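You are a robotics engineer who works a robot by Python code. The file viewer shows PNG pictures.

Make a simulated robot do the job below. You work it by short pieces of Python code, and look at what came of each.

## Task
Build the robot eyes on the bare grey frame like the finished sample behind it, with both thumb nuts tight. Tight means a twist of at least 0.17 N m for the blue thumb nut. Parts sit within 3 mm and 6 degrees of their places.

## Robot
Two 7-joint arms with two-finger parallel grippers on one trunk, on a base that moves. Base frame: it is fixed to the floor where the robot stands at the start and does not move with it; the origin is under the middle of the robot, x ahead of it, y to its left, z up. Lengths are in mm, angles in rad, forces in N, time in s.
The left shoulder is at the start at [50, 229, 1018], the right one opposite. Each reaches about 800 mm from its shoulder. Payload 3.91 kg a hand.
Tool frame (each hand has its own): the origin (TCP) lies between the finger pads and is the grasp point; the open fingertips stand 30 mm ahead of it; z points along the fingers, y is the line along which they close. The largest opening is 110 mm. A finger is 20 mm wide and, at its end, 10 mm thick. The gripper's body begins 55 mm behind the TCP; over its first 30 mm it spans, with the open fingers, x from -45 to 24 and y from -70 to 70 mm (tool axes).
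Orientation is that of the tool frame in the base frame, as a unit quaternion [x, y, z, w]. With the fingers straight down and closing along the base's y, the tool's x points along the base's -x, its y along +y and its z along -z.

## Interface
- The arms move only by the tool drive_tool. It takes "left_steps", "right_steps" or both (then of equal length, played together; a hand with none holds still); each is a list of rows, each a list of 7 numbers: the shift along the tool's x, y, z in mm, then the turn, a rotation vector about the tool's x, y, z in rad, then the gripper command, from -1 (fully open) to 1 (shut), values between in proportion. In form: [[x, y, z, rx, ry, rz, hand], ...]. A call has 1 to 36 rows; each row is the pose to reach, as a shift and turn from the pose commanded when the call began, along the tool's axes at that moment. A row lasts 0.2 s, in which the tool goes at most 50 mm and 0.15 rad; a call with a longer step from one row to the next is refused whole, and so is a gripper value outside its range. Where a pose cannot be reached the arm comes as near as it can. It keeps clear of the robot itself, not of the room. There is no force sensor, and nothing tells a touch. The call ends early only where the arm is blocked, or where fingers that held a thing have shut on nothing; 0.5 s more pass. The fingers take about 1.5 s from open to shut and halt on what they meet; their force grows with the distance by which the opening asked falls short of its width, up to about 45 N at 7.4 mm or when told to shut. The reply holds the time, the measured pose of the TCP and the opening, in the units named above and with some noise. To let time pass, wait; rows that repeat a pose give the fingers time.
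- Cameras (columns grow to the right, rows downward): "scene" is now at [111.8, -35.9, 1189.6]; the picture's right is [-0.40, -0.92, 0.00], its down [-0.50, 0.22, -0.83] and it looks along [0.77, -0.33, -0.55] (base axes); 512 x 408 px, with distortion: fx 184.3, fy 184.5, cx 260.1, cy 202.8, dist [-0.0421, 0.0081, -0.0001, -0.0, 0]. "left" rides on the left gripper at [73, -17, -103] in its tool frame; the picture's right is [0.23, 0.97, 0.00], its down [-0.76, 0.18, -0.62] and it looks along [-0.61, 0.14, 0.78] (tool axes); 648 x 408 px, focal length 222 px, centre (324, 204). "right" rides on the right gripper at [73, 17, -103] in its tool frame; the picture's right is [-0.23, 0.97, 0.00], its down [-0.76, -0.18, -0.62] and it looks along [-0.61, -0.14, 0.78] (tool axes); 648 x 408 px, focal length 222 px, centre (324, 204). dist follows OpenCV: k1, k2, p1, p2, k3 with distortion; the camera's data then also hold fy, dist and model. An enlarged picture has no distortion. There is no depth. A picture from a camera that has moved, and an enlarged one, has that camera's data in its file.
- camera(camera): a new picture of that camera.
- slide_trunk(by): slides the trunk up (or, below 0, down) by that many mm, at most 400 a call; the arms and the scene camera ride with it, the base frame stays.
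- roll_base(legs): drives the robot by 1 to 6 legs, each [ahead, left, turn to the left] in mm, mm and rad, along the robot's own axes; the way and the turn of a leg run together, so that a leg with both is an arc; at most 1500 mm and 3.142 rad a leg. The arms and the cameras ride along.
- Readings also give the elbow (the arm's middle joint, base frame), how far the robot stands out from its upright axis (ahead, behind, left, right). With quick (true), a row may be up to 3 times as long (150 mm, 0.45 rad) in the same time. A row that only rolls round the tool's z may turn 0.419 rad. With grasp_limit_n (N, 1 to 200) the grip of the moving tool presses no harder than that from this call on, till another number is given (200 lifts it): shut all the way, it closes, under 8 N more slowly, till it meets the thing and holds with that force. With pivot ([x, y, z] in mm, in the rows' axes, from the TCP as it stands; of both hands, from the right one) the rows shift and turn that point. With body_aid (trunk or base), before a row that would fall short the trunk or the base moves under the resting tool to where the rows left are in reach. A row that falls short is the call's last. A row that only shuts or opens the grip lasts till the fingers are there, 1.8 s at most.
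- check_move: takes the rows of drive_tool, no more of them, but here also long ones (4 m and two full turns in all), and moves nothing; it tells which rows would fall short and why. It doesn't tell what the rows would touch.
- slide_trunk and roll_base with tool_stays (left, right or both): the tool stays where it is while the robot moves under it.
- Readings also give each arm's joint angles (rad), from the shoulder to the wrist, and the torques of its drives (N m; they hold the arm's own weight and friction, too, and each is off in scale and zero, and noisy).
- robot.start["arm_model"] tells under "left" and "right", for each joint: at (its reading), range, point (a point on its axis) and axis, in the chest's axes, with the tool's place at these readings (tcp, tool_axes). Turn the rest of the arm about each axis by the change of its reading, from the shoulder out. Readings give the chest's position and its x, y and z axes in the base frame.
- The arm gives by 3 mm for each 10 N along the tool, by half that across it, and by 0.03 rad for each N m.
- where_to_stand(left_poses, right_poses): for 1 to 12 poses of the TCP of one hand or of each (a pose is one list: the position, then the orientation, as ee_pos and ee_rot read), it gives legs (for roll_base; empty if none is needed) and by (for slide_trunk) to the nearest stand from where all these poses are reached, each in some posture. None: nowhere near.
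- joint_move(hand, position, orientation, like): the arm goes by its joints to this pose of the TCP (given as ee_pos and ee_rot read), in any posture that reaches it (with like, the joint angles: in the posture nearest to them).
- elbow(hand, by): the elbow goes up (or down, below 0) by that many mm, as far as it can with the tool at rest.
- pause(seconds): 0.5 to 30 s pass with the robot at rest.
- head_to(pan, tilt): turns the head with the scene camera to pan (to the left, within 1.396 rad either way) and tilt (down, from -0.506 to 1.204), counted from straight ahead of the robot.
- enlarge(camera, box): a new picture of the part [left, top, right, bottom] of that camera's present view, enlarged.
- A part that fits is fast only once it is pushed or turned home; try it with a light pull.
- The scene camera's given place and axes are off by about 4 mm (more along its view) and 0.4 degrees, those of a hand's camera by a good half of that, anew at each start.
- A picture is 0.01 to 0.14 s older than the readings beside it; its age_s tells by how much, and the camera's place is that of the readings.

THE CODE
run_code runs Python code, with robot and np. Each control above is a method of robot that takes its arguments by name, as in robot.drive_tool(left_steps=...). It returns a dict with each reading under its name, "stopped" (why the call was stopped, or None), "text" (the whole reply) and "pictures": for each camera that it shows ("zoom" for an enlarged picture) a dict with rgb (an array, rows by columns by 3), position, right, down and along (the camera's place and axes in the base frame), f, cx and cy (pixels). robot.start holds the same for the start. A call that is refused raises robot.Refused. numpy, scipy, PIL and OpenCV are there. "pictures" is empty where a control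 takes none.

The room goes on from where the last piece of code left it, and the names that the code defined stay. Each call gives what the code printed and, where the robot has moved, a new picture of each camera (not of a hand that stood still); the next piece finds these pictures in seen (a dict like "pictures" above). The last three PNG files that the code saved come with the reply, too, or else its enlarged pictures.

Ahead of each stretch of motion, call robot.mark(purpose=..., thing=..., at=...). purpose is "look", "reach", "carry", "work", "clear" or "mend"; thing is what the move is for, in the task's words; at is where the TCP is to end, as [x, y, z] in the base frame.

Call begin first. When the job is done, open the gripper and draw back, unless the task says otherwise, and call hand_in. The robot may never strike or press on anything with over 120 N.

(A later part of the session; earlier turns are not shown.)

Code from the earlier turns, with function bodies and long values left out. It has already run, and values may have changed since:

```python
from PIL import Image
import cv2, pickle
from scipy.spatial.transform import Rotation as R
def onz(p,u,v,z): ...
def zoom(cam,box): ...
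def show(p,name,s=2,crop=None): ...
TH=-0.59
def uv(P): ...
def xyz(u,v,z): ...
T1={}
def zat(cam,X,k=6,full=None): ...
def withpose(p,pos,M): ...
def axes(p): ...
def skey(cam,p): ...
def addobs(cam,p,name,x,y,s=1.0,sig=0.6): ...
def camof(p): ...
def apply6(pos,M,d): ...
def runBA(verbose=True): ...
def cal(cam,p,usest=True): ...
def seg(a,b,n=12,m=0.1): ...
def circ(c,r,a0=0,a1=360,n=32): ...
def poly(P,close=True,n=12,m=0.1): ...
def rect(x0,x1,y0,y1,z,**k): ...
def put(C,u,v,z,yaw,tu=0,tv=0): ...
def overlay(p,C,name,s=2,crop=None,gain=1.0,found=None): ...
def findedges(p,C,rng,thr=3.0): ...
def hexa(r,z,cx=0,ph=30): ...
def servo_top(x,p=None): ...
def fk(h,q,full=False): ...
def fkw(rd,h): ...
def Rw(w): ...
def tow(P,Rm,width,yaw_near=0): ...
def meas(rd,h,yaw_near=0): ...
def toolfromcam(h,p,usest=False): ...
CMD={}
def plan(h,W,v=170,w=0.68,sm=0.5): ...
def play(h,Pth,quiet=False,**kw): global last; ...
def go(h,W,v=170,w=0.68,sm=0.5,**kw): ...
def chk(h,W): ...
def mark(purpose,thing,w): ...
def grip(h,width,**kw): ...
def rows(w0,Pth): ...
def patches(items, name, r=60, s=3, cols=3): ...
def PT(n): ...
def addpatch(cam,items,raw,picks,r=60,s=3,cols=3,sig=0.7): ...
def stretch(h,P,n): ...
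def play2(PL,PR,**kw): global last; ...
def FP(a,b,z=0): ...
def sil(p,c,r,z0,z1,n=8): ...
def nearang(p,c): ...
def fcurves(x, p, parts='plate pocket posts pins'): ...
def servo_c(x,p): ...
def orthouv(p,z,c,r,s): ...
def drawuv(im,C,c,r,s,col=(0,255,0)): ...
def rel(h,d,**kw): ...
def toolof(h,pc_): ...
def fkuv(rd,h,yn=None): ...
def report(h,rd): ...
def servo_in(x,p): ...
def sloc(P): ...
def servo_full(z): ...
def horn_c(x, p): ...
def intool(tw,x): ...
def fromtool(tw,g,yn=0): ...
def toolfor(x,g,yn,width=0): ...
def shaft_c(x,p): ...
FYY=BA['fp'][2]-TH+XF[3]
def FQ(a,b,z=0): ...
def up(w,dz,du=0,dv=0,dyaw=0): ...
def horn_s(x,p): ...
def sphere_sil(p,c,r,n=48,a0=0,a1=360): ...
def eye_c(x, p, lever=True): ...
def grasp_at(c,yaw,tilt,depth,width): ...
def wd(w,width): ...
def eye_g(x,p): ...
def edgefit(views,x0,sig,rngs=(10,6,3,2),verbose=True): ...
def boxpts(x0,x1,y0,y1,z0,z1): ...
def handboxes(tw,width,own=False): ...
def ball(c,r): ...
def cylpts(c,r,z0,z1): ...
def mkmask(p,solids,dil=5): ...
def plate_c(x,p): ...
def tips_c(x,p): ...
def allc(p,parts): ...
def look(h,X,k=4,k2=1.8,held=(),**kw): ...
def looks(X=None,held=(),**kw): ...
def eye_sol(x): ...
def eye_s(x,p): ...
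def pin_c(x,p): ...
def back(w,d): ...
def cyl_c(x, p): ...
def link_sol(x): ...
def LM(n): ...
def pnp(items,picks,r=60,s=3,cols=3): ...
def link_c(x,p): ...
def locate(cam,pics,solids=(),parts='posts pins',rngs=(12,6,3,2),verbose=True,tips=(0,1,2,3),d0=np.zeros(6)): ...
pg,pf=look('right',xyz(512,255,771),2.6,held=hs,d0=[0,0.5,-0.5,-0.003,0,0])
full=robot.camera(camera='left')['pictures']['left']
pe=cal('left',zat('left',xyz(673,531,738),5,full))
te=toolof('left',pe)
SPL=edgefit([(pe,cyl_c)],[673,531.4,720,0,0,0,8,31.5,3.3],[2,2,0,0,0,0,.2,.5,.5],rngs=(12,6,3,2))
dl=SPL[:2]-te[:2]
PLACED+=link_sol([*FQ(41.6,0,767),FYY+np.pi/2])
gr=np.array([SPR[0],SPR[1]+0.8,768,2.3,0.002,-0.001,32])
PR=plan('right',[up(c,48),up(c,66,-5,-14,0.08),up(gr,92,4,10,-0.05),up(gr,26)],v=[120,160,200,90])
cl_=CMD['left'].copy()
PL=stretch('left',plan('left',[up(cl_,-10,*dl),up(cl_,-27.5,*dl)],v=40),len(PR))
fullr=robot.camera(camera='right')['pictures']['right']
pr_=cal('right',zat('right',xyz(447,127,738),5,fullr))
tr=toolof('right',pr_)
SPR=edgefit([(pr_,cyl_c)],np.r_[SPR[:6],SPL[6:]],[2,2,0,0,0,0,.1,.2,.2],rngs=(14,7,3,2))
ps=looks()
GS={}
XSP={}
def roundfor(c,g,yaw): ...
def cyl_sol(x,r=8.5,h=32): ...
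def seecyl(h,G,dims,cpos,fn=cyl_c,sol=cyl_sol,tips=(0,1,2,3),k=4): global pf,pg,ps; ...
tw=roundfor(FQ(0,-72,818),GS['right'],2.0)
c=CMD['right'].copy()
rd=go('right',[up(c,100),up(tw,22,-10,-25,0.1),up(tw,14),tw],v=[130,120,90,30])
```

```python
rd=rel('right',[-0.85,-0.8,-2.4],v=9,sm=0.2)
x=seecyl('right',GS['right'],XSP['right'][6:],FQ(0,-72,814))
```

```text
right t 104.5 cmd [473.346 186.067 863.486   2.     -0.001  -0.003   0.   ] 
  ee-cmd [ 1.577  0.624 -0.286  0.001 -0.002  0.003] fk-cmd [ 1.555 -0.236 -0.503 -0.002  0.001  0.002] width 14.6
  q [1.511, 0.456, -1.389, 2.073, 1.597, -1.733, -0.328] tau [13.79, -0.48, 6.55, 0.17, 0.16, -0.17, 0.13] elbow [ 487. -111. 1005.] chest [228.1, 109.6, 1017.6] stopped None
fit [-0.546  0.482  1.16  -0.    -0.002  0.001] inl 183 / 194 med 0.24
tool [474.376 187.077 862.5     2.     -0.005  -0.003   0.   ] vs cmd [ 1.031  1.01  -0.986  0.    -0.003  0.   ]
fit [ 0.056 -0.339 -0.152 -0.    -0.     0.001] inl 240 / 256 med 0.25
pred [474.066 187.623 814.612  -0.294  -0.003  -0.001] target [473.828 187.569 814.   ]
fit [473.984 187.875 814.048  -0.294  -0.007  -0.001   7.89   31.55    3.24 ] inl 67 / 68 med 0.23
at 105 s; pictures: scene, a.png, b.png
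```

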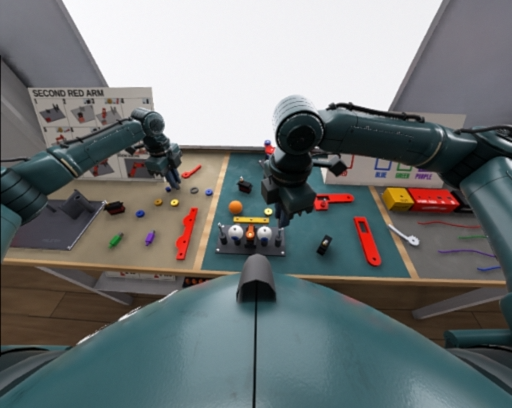

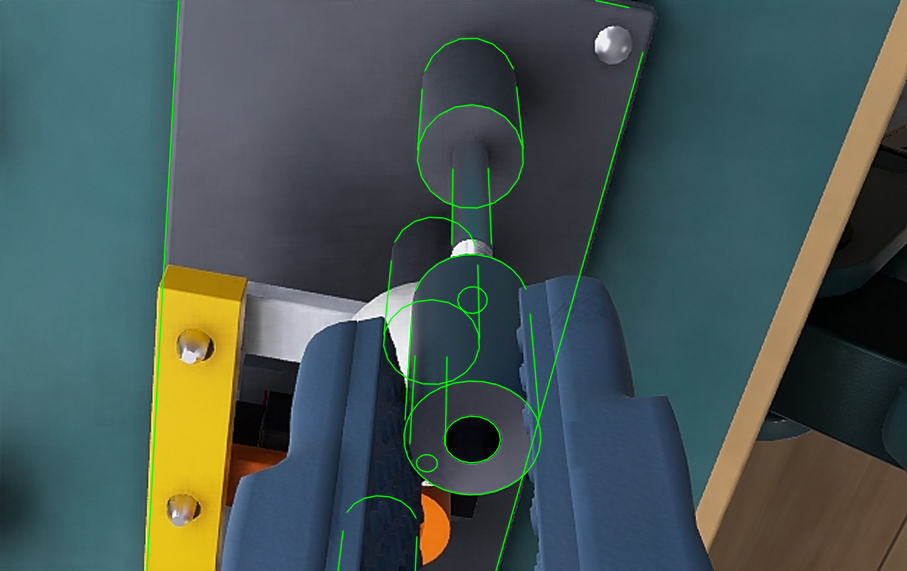

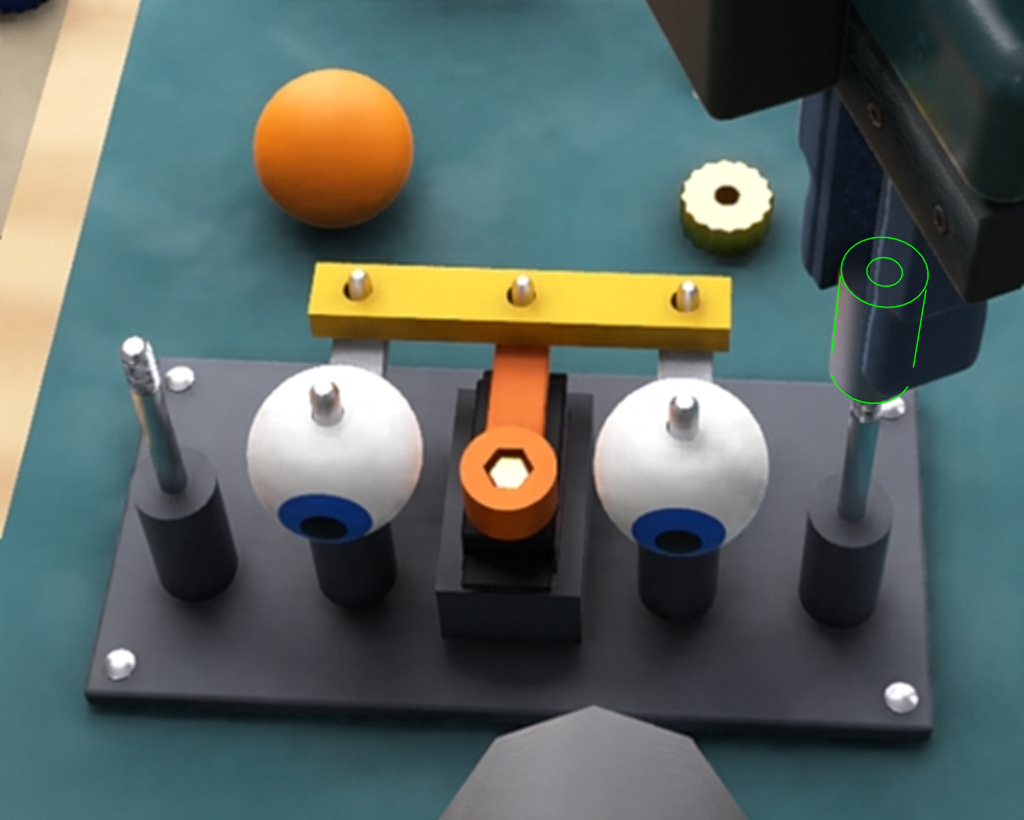

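```python
rd=rel('right',[0,-0.1,-7],v=12,sm=0.2)
x=seecyl('right',GS['right'],XSP['right'][6:],FQ(0,-72,807.3))
if x[2]<809.3:
    rd=rel('right',[0,0,761.0-x[2]-0.3],v=35,sm=0.4)
    x=seecyl('right',GS['right'],XSP['right'][6:],FQ(0,-72,761.3))
```

```text
right t 105.6 cmd [473.346 185.967 856.486   2.     -0.001  -0.003   0.   ] 
  ee-cmd [ 0.554 -0.443 -0.086  0.001 -0.     0.001] fk-cmd [ 0.371 -0.998 -0.27  -0.001  0.001  0.001] width 14.6
  q [1.499, 0.461, -1.4, 2.082, 1.58, -1.723, -0.328] tau [12.78, 0.15, 6.05, 0.1, 0.09, -0.23, 0.01] elbow [ 484. -115.  999.] chest [228.1, 109.6, 1017.6] stopped None
fit [-0.307 -0.377 -0.024  0.002 -0.003  0.   ] inl 166 / 180 med 0.25
tool [473.591 186.164 856.133   2.     -0.003  -0.003   0.   ] vs cmd [ 0.245  0.197 -0.353  0.    -0.002 -0.   ]
fit [ 0.135 -0.249 -0.141 -0.    -0.     0.001] inl 236 / 255 med 0.26
pred [473.272 186.808 808.246  -0.294  -0.001  -0.001] target [473.828 187.569 807.3  ]
fit [473.272 187.063 807.49   -0.294  -0.009  -0.005   7.89   31.55    3.24 ] inl 61 / 65 med 0.25
right t 107.6 cmd [473.346 185.967 809.695   2.     -0.001  -0.003   0.   ] 
  ee-cmd [-0.445 -0.39   0.205 -0.001 -0.002 -0.005] fk-cmd [ 0.149 -0.036  0.249 -0.003 -0.002 -0.004] width 14.4
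  q [1.415, 0.466, -1.475, 2.087, 1.454, -1.662, -0.333] tau [11.52, -0.18, 5.33, 0.85, 0.51, -0.07, 0.03] elbow [ 479. -115.  974.] chest [228.2, 109.5, 1017.6] stopped None
fit [ 0.521  0.077  0.378  0.003 -0.002 -0.   ] inl 135 / 142 med 0.24
tool [473.654 186.67  810.304   1.999  -0.007  -0.006   0.   ] vs cmd [ 0.308  0.703  0.608 -0.001 -0.006 -0.004]
fit [-0.045 -0.318 -0.106 -0.     0.     0.001] inl 193 / 208 med 0.26
pred [473.569 187.171 762.414  -0.296  -0.004  -0.006] target [473.828 187.569 761.3  ]
fit [473.806 187.163 761.664  -0.296  -0.02   -0.015   7.89   31.55    3.24 ] inl 50 / 58 med 0.3
at 108 s; pictures: scene, right, a.png, b.png
```

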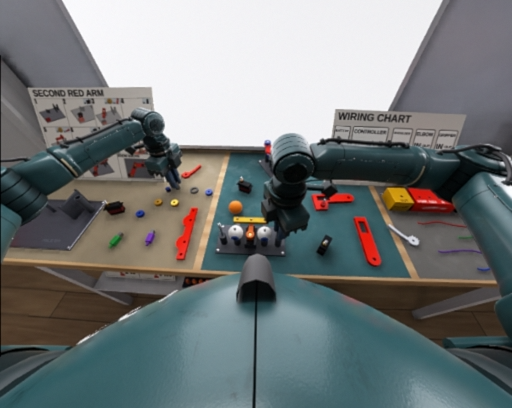

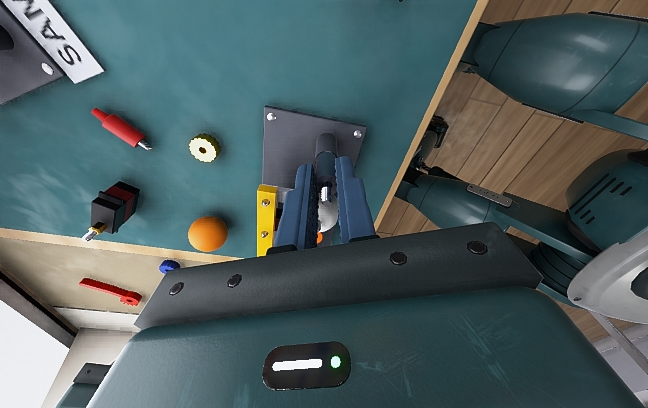

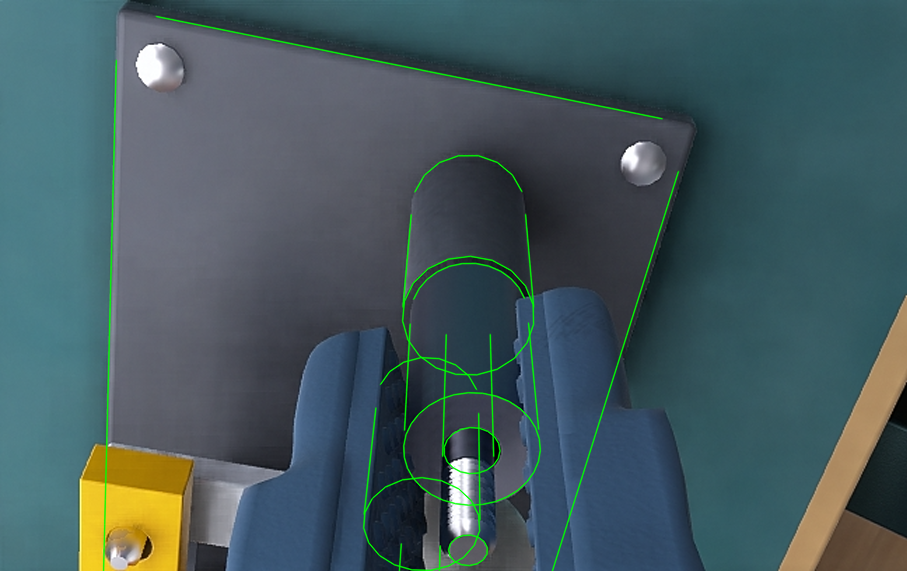

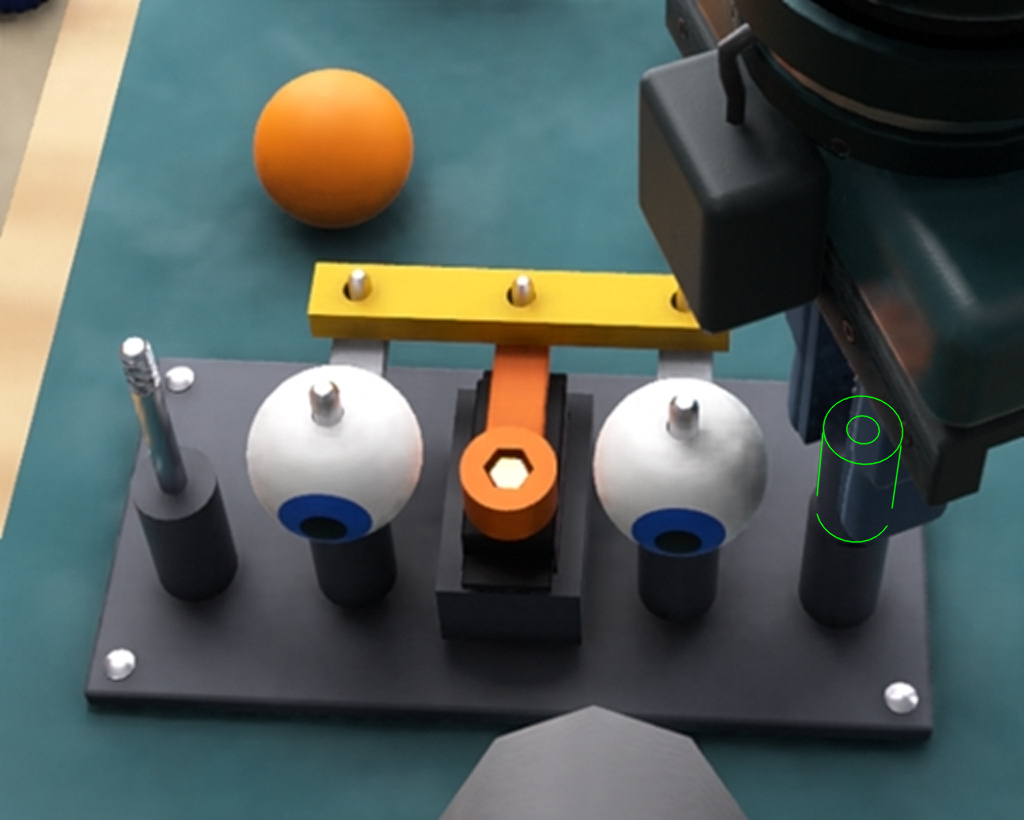

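```python
c=CMD['right'].copy();park=np.array([520,-20,850,1.72,0.7,0,100])
chk('right',[up(c,50),park])
mark('clear','right spacer',park)
rd=go('right',[wd(up(c,0.3,0.3,0.6),26),wd(up(c,0.7,0.3,0.6),26)],v=[10,2],sm=0.2)
assert rd['right_grip_width']>22
PLACED+=cyl_sol(FQ(0,-72,761.3))
c=CMD['right'].copy()
PR=plan('right',[up(c,48),wd(up(c,60,3,-20),32),park],v=[120,150,180])
tw=roundfor(FQ(0,72,816.5),GS['left'],-2.0);tw[:2]-=[0.5,0.5];print(tw)
c=CMD['left'].copy()
PL=plan('left',[up(c,50),up(c,112,-35,-35,-0.05),up(tw,22,8,8,0.02),up(tw,12),tw],v=[110,170,190,80,30])
print(len(PL),len(PR))
mark('carry','left spacer',up(tw,-56))
rd=play2(PL,PR)
x=seecyl('left',GS['left'],XSP['left'][6:],FQ(0,72,816.5))
```

```text
2 every row is in reach
right t 109.0 cmd [473.646 186.567 810.395   2.     -0.001  -0.003  26.   ] 
  ee-cmd [-1.05  -1.074 -0.695 -0.001 -0.002 -0.005] fk-cmd [-0.464 -0.902 -0.959 -0.003 -0.004 -0.003] width 26.4
  q [1.415, 0.466, -1.477, 2.087, 1.454, -1.662, -0.333] tau [13.32, -0.17, 6.3, 0.5, 0.06, -0.05, 0.04] elbow [ 479. -115.  974.] chest [228.1, 109.6, 1017.6] stopped None
[472.744 331.366 862.107  -2.     -0.007  -0.005   0.   ]
16 11
left t 112.5 cmd [472.744 331.366 862.107  -2.     -0.007  -0.005   0.   ] 
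  ee-cmd [-0.607  0.041  1.593 -0.     0.004  0.001] fk-cmd [-2.112 -0.301  1.562  0.     0.005 -0.001] width 13.9
  q [1.522, 0.602, -1.393, 2.128, 1.62, -1.724, -0.529] tau [8.3, -0.32, 4.68, -1.78, 0.01, 0.0, -0.2] elbow [ 424.  622. 1007.] chest [227.1, 110.3, 1017.8] stopped None
right t 112.5 cmd [520.   -20.   850.     1.72   0.7    0.   100.  ] 
  ee-cmd [-1.645 -1.069  0.9   -0.002  0.002 -0.002] fk-cmd [-1.016 -1.101  0.851 -0.005  0.002 -0.001] width 100.8
  q [1.112, 1.367, -1.129, 1.963, 2.121, -1.285, -1.171] tau [9.3, 3.19, 6.47, 0.29, 0.53, 0.18, 0.06] elbow [ 284. -304.  988.] chest [227.1, 110.3, 1017.8] stopped None
fit [0.737 1.398 0.226 0.    0.001 0.001] inl 175 / 189 med 0.25
tool [472.06  331.727 862.279  -2.002  -0.004  -0.003   0.   ] vs cmd [-0.685  0.361  0.173 -0.002  0.004  0.002]
fit [ 0.019 -0.437 -0.213 -0.001  0.     0.001] inl 203 / 220 med 0.26
pred [471.611 331.239 816.674  -0.251  -0.004  -0.   ] target [472.78  331.565 816.5  ]
fit [471.536 330.983 816.321  -0.251  -0.003   0.001   7.89   31.55    3.24 ] inl 52 / 60 med 0.13
at 113 s; pictures: scene, right, left, a.png, b.png
```

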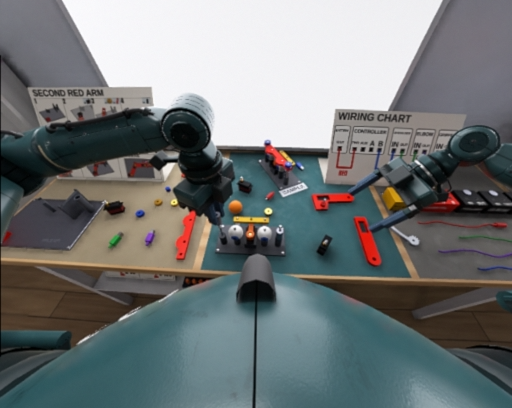

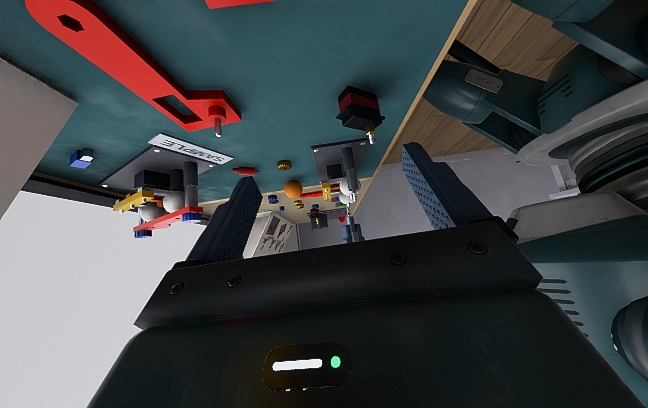

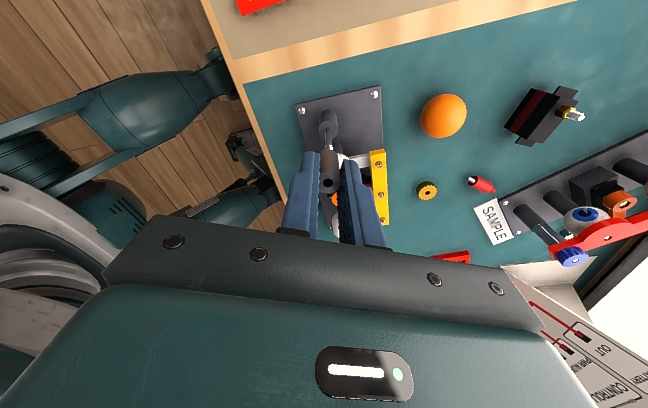

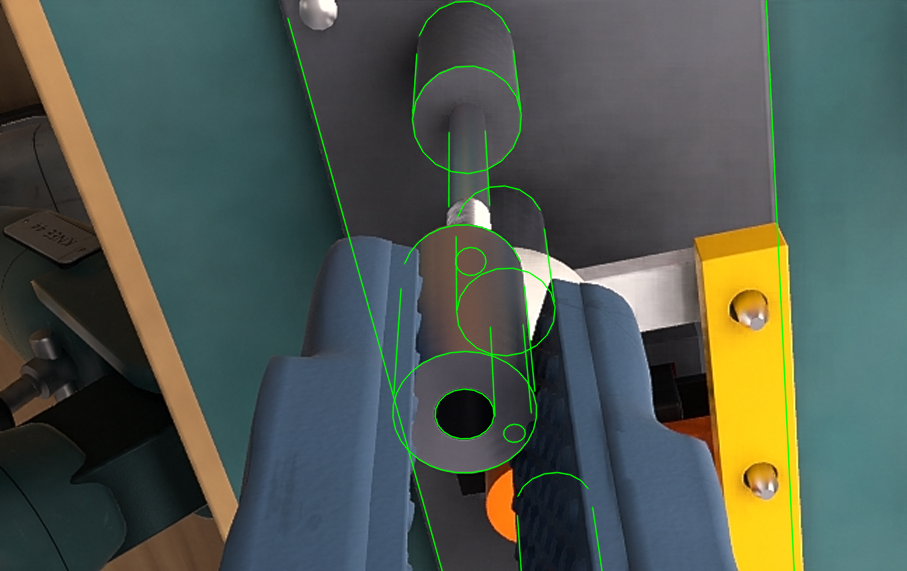

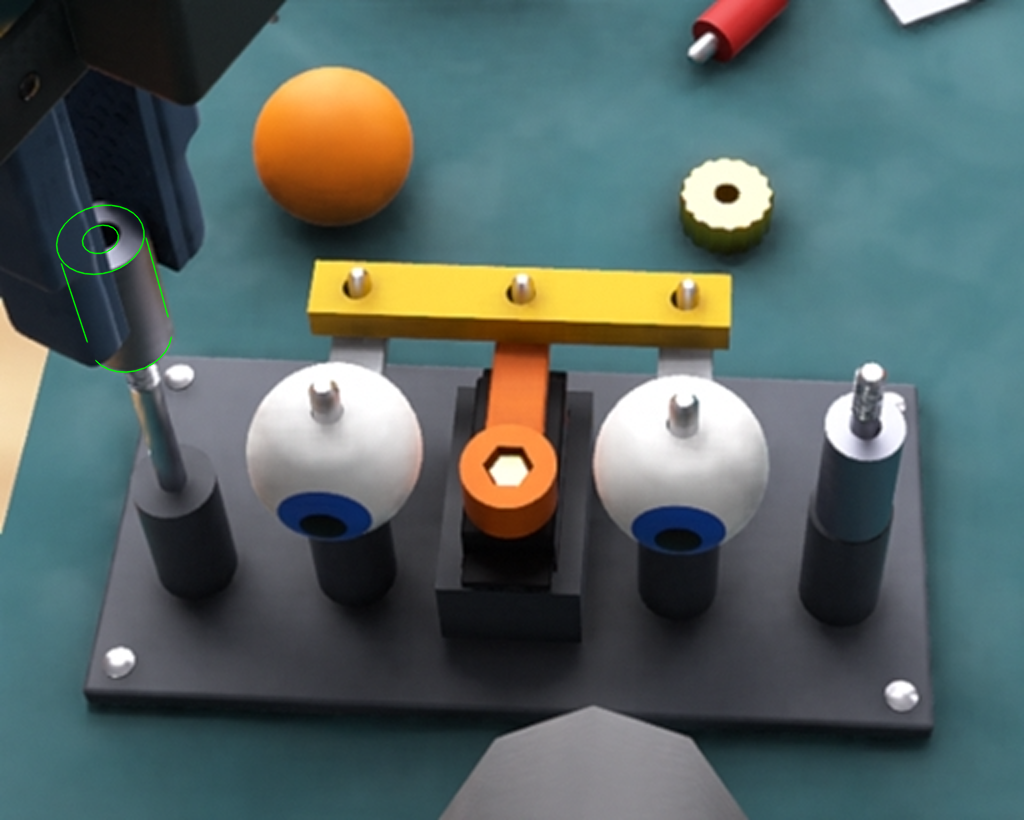

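```python
rd=rel('left',[0.7,0.35,-2.4,0,0.002],v=9,sm=0.2)
x=seecyl('left',GS['left'],XSP['left'][6:],FQ(0,72,814))
def side(X,name,k=6,s=2):
    p=cal('right',zat('right',X,k));im=cv2.resize(p['rgb'],None,fx=s,fy=s,interpolation=cv2.INTER_CUBIC)[::-1,::-1]
    Image.fromarray(np.ascontiguousarray(im)).save(name);return p
side(xyz(480,260,790),'b.png',s=1.6)
```

```text
left t 113.4 cmd [473.444 331.716 859.707  -2.     -0.005  -0.005   0.   ] 
  ee-cmd [0.05  1.08  0.593 0.001 0.002 0.001] fk-cmd [-0.698 -0.667  1.102  0.     0.004 -0.   ] width 13.9
  q [1.517, 0.602, -1.398, 2.122, 1.611, -1.719, -0.536] tau [8.09, -1.03, 4.74, -2.05, -0.02, -0.07, -0.23] elbow [ 420.  623. 1008.] chest [227.1, 110.3, 1017.8] stopped None
fit [ 0.519 -0.704  1.095  0.001 -0.     0.001] inl 163 / 170 med 0.25
tool [474.199 331.809 859.668  -2.     -0.005  -0.003   0.   ] vs cmd [ 0.754  0.094 -0.039 -0.     0.     0.002]
fit [ 0.054 -0.357 -0.205 -0.     0.     0.001] inl 204 / 220 med 0.25
pred [473.758 331.396 814.062  -0.249  -0.002  -0.001] target [472.78  331.565 814.   ]
fit [473.667 331.158 813.645  -0.249   0.      0.001   7.89   31.55    3.24 ] inl 53 / 59 med 0.22
at 113 s; pictures: scene, a.png, b.png
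```

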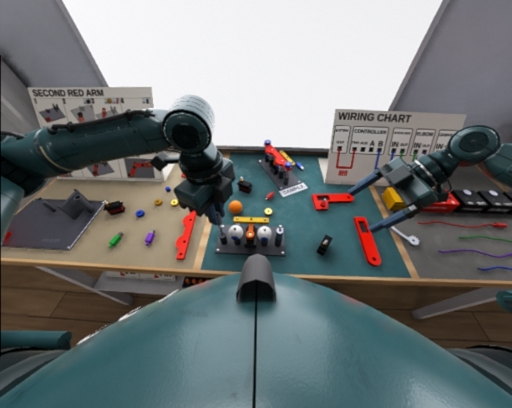

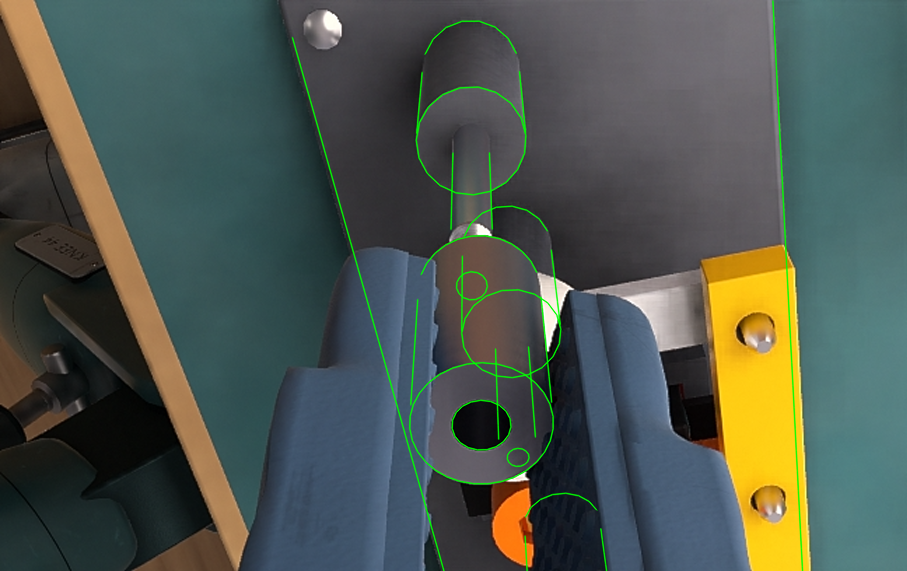

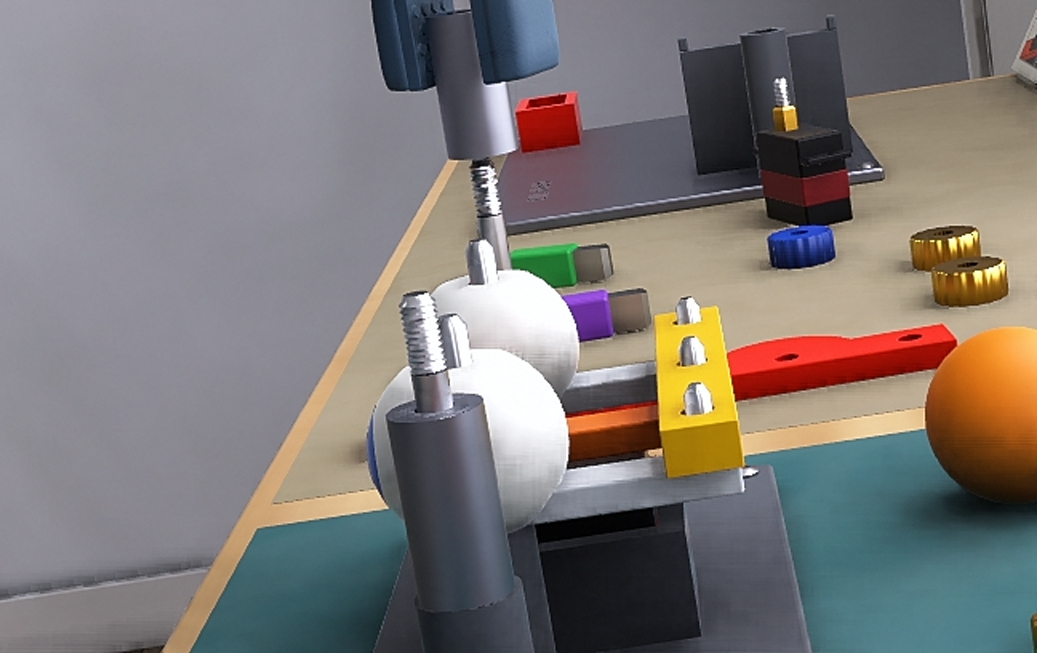

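```python
c=CMD['left'].copy()
rd=go('left',[up(c,-0.8,-0.25,0.2),up(c,-6,-0.25,0.2)],v=9,sm=0.2)
x=seecyl('left',GS['left'],XSP['left'][6:],FQ(0,72,807.8))
if x[2]<809.5:
    rd=rel('left',[0,0,761.0-x[2]-0.3],v=35,sm=0.4)
    x=seecyl('left',GS['left'],XSP['left'][6:],FQ(0,72,761.3))
side(xyz(480,260,790),'b.png',s=1.3)
```

```text
left t 114.9 cmd [473.194 331.916 853.707  -2.     -0.005  -0.005   0.   ] 
  ee-cmd [0.079 0.492 0.393 0.001 0.002 0.001] fk-cmd [-0.952 -0.303  0.308  0.002  0.002 -0.001] width 13.9
  q [1.504, 0.604, -1.408, 2.126, 1.593, -1.712, -0.534] tau [8.64, -0.31, 4.62, -1.17, -0.03, 0.23, -0.2] elbow [ 421.  627. 1007.] chest [227.1, 110.4, 1017.8] stopped None
fit [ 0.597 -0.249  1.376  0.001 -0.     0.001] inl 155 / 162 med 0.25
tool [473.445 331.652 852.965  -2.     -0.006  -0.006   0.   ] vs cmd [ 0.251 -0.263 -0.742  0.    -0.    -0.001]
fit [ 0.074 -0.407 -0.261 -0.001  0.     0.001] inl 202 / 212 med 0.26
pred [472.908 331.298 807.36   -0.249  -0.001   0.002] target [472.78  331.565 807.8  ]
fit [472.843 331.064 806.925  -0.249   0.002   0.001   7.89   31.55    3.24 ] inl 56 / 61 med 0.06
left t 117.1 cmd [473.194 331.916 807.481  -2.     -0.005  -0.005   0.   ] 
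  ee-cmd [-0.919  0.184  0.319 -0.     0.004  0.001] fk-cmd [-1.664 -0.27   0.111  0.001  0.003 -0.001] width 14.0
  q [1.415, 0.613, -1.477, 2.131, 1.468, -1.646, -0.546] tau [8.4, -1.34, 4.83, -0.85, -0.05, -0.02, -0.12] elbow [418. 626. 977.] chest [227.1, 110.3, 1017.8] stopped None
fit [ 0.605  0.137  0.833  0.003 -0.    -0.001] inl 127 / 132 med 0.24
tool [473.157 331.523 807.131  -2.001  -0.007  -0.006   0.   ] vs cmd [-0.037 -0.392 -0.351 -0.001 -0.002 -0.001]
fit [ 0.103 -0.165 -0.325 -0.    -0.     0.001] inl 159 / 169 med 0.26
pred [472.645 331.226 761.525  -0.25    0.      0.001] target [472.78  331.565 761.3  ]
fit [472.958 331.928 762.649  -0.25    0.035  -0.007   7.89   31.55    3.24 ] inl 47 / 54 med 0.26
at 117 s; pictures: scene, left, a.png, b.png
```

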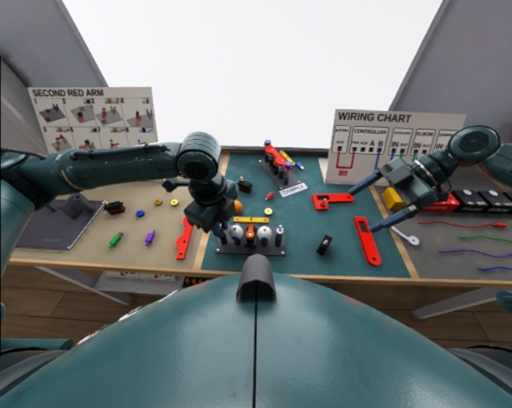

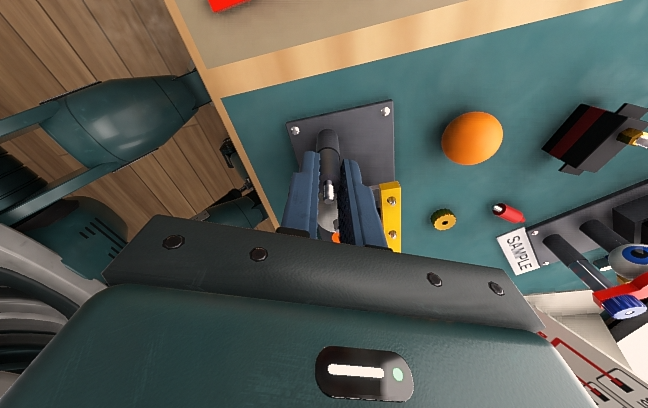

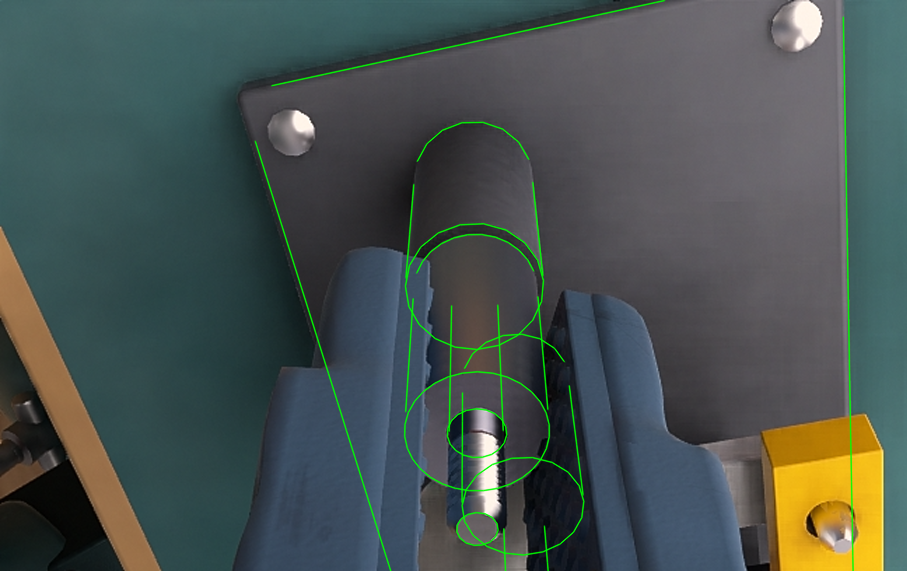

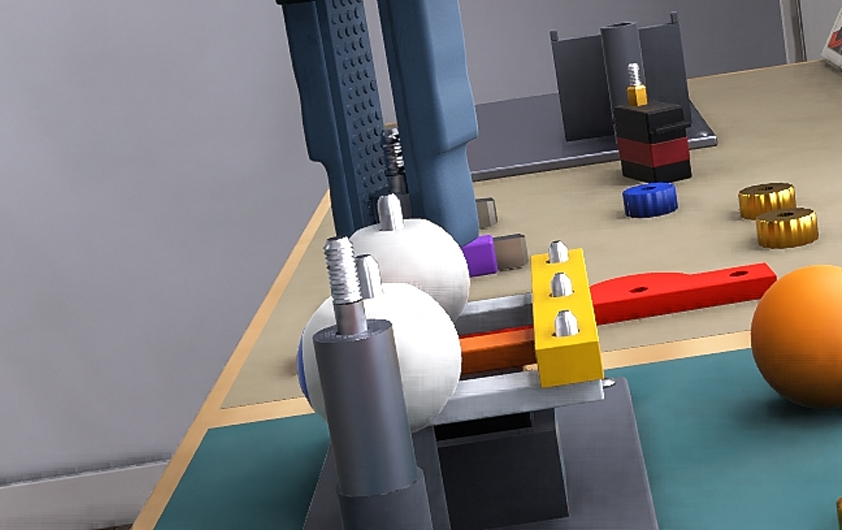

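```python
pa=cal('scene',T1['all']);hh=[uv(onz(pa,a/2.2,b/2.2,728)) for a,b in((160,451),(147,495),(118,596),(101,654))];print(hh)
bc=(hh[0]+hh[3])/2;by=np.arctan2(hh[0][1]-hh[3][1],hh[0][0]-hh[3][0]);print(bc,by)
c=CMD['left'].copy()
mark('clear','left spacer',up(c,60))
rd=go('left',[wd(up(c,0.2),26),wd(up(c,0.6),26)],v=[10,2],sm=0.2)
assert rd['left_grip_width']>22
PLACED+=cyl_sol(FQ(0,72,761.3))
c=CMD['left'].copy();gb=np.array([bc[0],bc[1],751.6,by-np.pi,0,0,34])
mark('reach','red brow',gb)
rd=go('left',[up(c,48),up(c,64,4,18,-0.15),up(gb,85,-2,-12,0.1),up(gb,26)],v=[120,160,180,90])
full=robot.camera(camera='left')['pictures']['left'];pe=cal('left',zat('left',xyz(bc[0]+12,bc[1],728),2.0,full));te=toolof('left',pe);pe['_mask']=mkmask(pe,handboxes(te,rd['left_grip_width'],True),1)
def brow_c(x,p):
    # u,v,z,yaw,tu,tv, half len, half w, thick, outer hole r, inner hole r ; lobes on +y
    cl=(R.from_euler('z',TH+x[3]).inv()).apply(p['position']-xyz(*x[:3]));L,W,T=x[6:9];zz=lambda o:0.2 if o else T-0.2
    C=[circ([s*72,0,T],x[9],n=20) for s in(-1,1)]+[circ([s*36,0,T],x[10],n=20) for s in(-1,1)]
    C+=[seg((-L,-W,zz(cl[1]<-8)),(L,-W,zz(cl[1]<-8)),36,0.03)]
    for s in(1,-1): C+=[seg((s*58,W,zz(cl[1]>8)),(s*L,W,zz(cl[1]>8)),8,0.08),seg((s*L,-W,zz(s*cl[0]>82)),(s*L,W,zz(s*cl[0]>82)),6,0.15)]
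    return put(C,*x[:6])
XB=edgefit([(pe,brow_c)],[bc[0],bc[1],720,by,0,0,82,8,8,3.4,3.4],[2,2,1,.03,0,0,2,1,0,.5,.5],rngs=(8,5,3,2));print(te)
overlay(pe,brow_c(XB,pe),'a.png',2.2,crop=(150,0,500,408))
```

```text
[array([573.193, 445.543, 728.   ]), array([537.287, 443.409, 728.   ]), array([465.238, 438.633, 728.   ]), array([429.276, 436.442, 728.   ])]
[501.234 440.993 728.   ] 0.06315353050157646
left t 118.4 cmd [473.194 331.916 808.081  -2.     -0.005  -0.005  26.   ] 
  ee-cmd [-0.004  0.436 -0.081 -0.     0.004  0.001] fk-cmd [-1.01  -0.044  0.614  0.003  0.003 -0.001] width 26.0
  q [1.417, 0.613, -1.475, 2.129, 1.471, -1.648, -0.546] tau [8.51, -0.02, 4.66, -0.88, 0.0, -0.04, -0.09] elbow [421. 629. 980.] chest [227.1, 110.3, 1017.8] stopped None
left t 122.0 cmd [501.234 440.993 777.6    -3.078   0.      0.     34.   ] 
  ee-cmd [ 0.39  -0.668 -0.2    0.001  0.001  0.002] fk-cmd [-0.814  0.561  0.39   0.002  0.002  0.002] width 33.5
  q [1.318, 0.939, -1.456, 2.093, 1.4, -1.566, -1.986] tau [7.81, 0.24, 4.63, -0.49, 0.02, 0.05, -0.14] elbow [346. 698. 970.] chest [227.7, 110.6, 1020.2] stopped None
fit [501.595 440.738 719.977   0.061   0.      0.     83.548   9.628   8.      3.29    3.423] inl 113 / 117 med 0.22
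[501.519 440.847 778.99   -3.079   0.      0.003   0.   ]
at 122 s; pictures: scene, left, a.png
```

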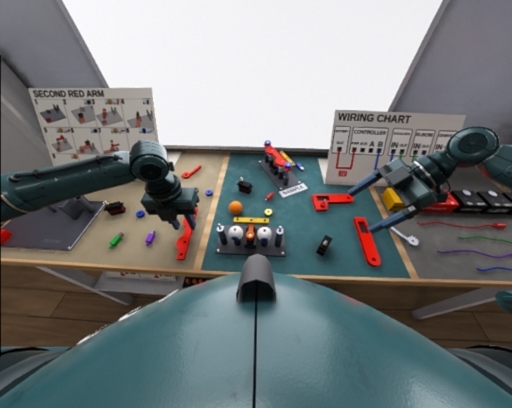

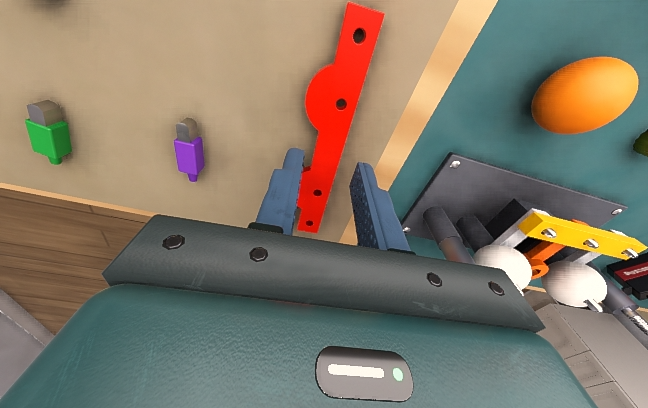

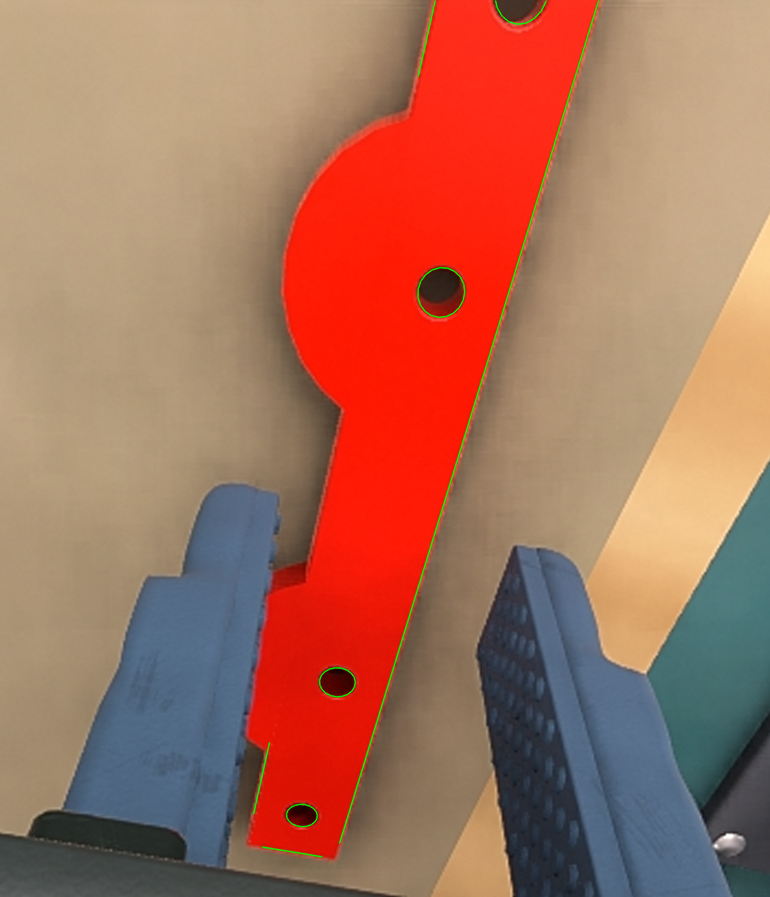

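```python
rd=rel('left',[0,0,-26.3,-0.002,0,-0.002],v=45,sm=0.4)
rd=grip('left',0,grasp_limit_n=40)
full=robot.camera(camera='left')['pictures']['left']
pe=cal('left',zoom('left',[135,0,535,252]));pe2=cal('left',zoom('left',[250,5,460,137]));pe3=cal('left',zoom('left',[240,150,400,251]));te=toolof('left',pe)
for p in(pe,pe2,pe3): p['_mask']=mkmask(p,handboxes(te,rd['left_grip_width'],True),1)
XB=edgefit([(p,brow_c) for p in(pe,pe2,pe3)],np.r_[te[:2],XB[2:]],[2,2,1,.03,0,0,1,.5,0,.3,.3],rngs=(12,6,3,2));print(te);GB=intool(te,XB);print(GB[0])
overlay(pe,brow_c(XB,pe),'a.png',2.2,crop=(150,0,500,408));overlay(pe2,brow_c(XB,pe2),'b.png',1.5)
```

```text
left t 123.3 cmd [501.234 440.993 751.3    -3.08    0.     -0.002  34.   ] 
  ee-cmd [-0.86   0.301  0.8    0.005  0.001  0.004] fk-cmd [-2.018  0.47   0.851  0.004  0.001  0.005] width 33.5
  q [1.267, 0.935, -1.484, 2.079, 1.339, -1.518, -1.99] tau [7.5, 0.84, 5.13, -0.68, 0.0, 0.05, -0.14] elbow [343. 699. 962.] chest [227.7, 110.6, 1020.2] stopped None
left t 124.3 cmd [501.234 440.993 751.3    -3.08    0.     -0.002   0.   ] 
  ee-cmd [-0.777  0.356  0.8    0.005  0.001  0.004] fk-cmd [-2.018  0.47   0.851  0.004  0.001  0.005] width 18.9
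  q [1.267, 0.935, -1.484, 2.079, 1.339, -1.518, -1.99] tau [7.97, 0.63, 4.65, -0.57, 0.03, -0.03, -0.21] elbow [344. 696. 962.] chest [227.7, 110.6, 1020.2] stopped None
fit [501.094 441.915 717.643   0.063   0.      0.     83.404   9.704   8.      3.458   3.469] inl 162 / 178 med 0.27
[499.929 442.026 750.957  -3.076   0.      0.002   0.   ]
[ 1.168  0.133 33.315]
at 124 s; pictures: scene, left, a.png, b.png
```

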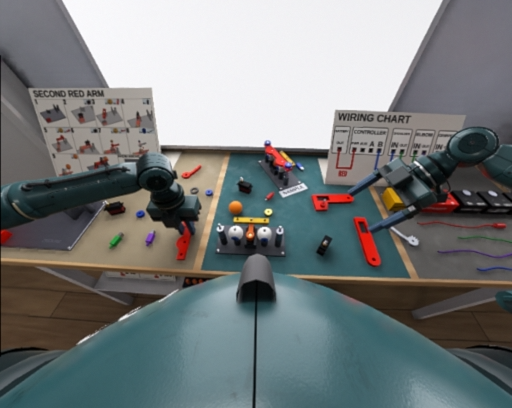

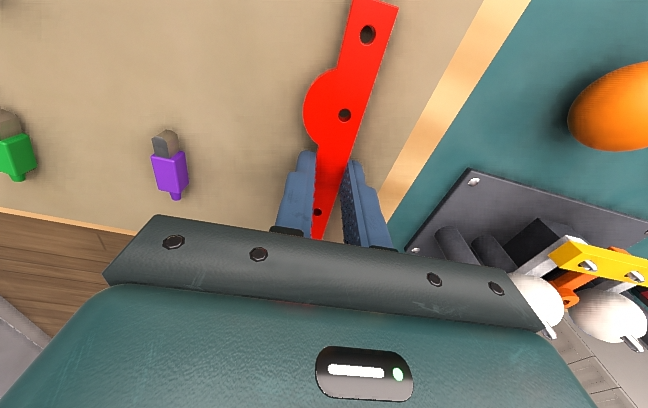

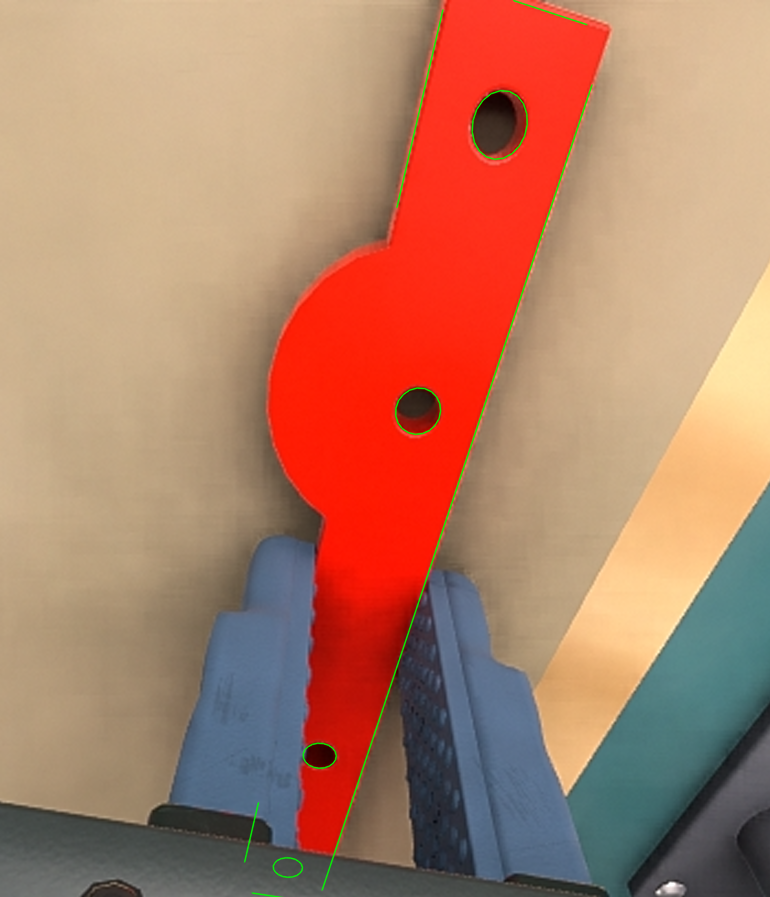

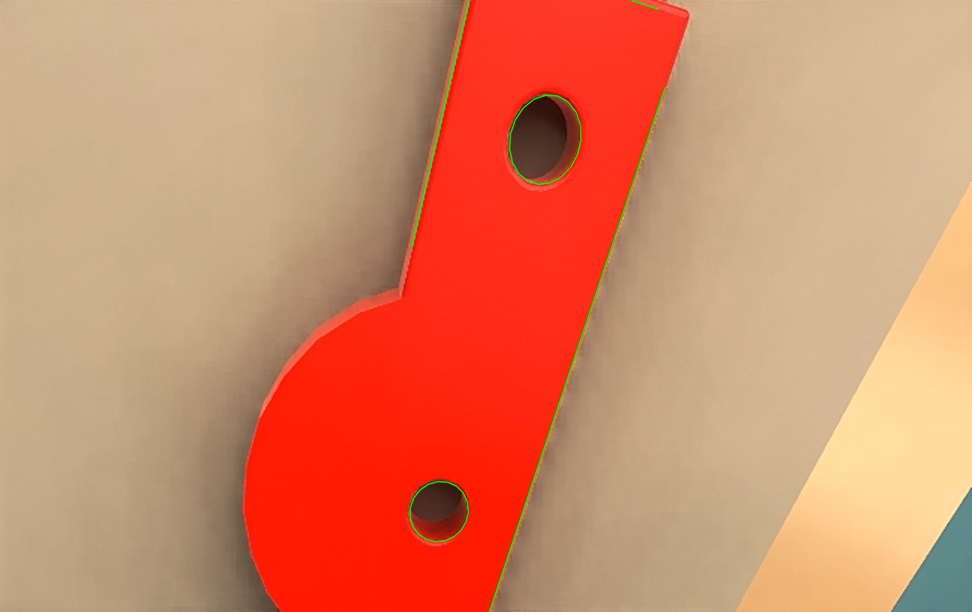

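```python
tw=toolfor([*FQ(0,0,817.5),FYY+np.pi/2,0,0],GB,-1.5);print(tw)
c=CMD['left'].copy()
mark('carry','red brow',up(tw,-25))
rd=go('left',[up(c,70,0,0,0.05),up(c,124,-3,-22,0.3),up(tw,24,1,6,-0.04),up(tw,12),tw],v=[110,150,170,70,30],w=0.7)
def brow_sol(x): return [put([boxpts(-84,84,-10,10,0,8)],*x[:4])[0]]+[put([np.vstack([circ([s*36,5,z],19.5,0,180,12) for z in(0,8)])],*x[:4])[0] for s in(1,-1)]
def lookr(X=None,held=(),tips=(0,1,2,3)):
    global SIDE
    p=zat('right',xyz(478,260,790) if X is None else X)
    if SIDE is None:
        hb=handboxes(meas(last,'left'),last['left_grip_width'])
        a,b=locate('right',[p,zat('right',xyz(485,240,750))],hb+list(held),tips=tips,parts='posts');SIDE=(a['position'],axes(a));return a
    return withpose(p,*SIDE)
SIDE=None
def seebrow(z,tips=(1,2,3)):
    global pg,pf,ps
    hs=brow_sol([*FQ(0,0,z),FYY+np.pi/2]);h='left'
    full=robot.camera(camera=h)['pictures'][h];tw=toolof(h,cal(h,full,False));hb=handboxes(tw,last[h+'_grip_width'],True)
    pg,pf=locate(h,[zoom(h,[250,5,460,137]),zoom(h,[135,0,535,252])],hb+hs,tips=());t=toolof(h,pg);print('tool',t,'vs cmd',(t-CMD[h])[:6])
    for p in(pg,pf): p['_mask']=mkmask(p,handboxes(t,last[h+'_grip_width'],True),3)
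    ps=looks(xyz(478,260,795),held=hs,tips=())
    x0=fromtool(t,GB,1.5);print('pred',x0,'target',FQ(0,0),FYY+np.pi/2)
    x=edgefit([(pg,brow_c),(pf,brow_c),(ps,brow_c)],np.r_[x0,XB[6:]],[1,1,1.5,.01,.01,.003]+[0]*5,rngs=(5,3,2,2))
    overlay(pg,brow_c(x,pg)+allc(pg,'posts'),'a.png',1.5);overlay(ps,brow_c(x,ps),'b.png',1.8);return x
x=seebrow(817.5);side(xyz(480,260,800),'c.png',s=1.5)
```

```text
[473.128 258.41  850.815  -1.561   0.      0.002   0.   ]
left t 128.6 cmd [473.128 258.41  850.815  -1.561   0.      0.002   0.   ] 
  ee-cmd [ 0.126 -0.028 -0.315  0.006  0.001  0.   ] fk-cmd [-1.805 -0.757 -0.564  0.002  0.002  0.   ] width 18.9
  q [1.534, 0.361, -1.454, 2.005, 1.581, -1.677, 0.028] tau [8.8, -0.1, 5.17, -1.4, -0.04, -0.06, -0.19] elbow [ 455.  559. 1009.] chest [226.9, 110.3, 1016.1] stopped None
fit [ 0.42  -2.149  2.385  0.001 -0.001  0.   ] inl 59 / 67 med 0.22
tool [474.177 259.288 847.854  -1.559  -0.001   0.002   0.   ] vs cmd [ 1.049  0.877 -2.961  0.002 -0.001  0.   ]
fit [ 0.072 -0.157 -0.592  0.    -0.     0.001] inl 111 / 117 med 0.26
pred [474.357 260.491 814.541   1.58    0.001  -0.   ] target [473.304 259.567   0.   ] 1.5780723789979207
fit [473.668 260.482 817.98    1.58   -0.001  -0.001  83.404   9.704   8.      3.458   3.469] inl 184 / 251 med 0.62
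at 129 s; pictures: scene, left, a.png, b.png, c.png
```

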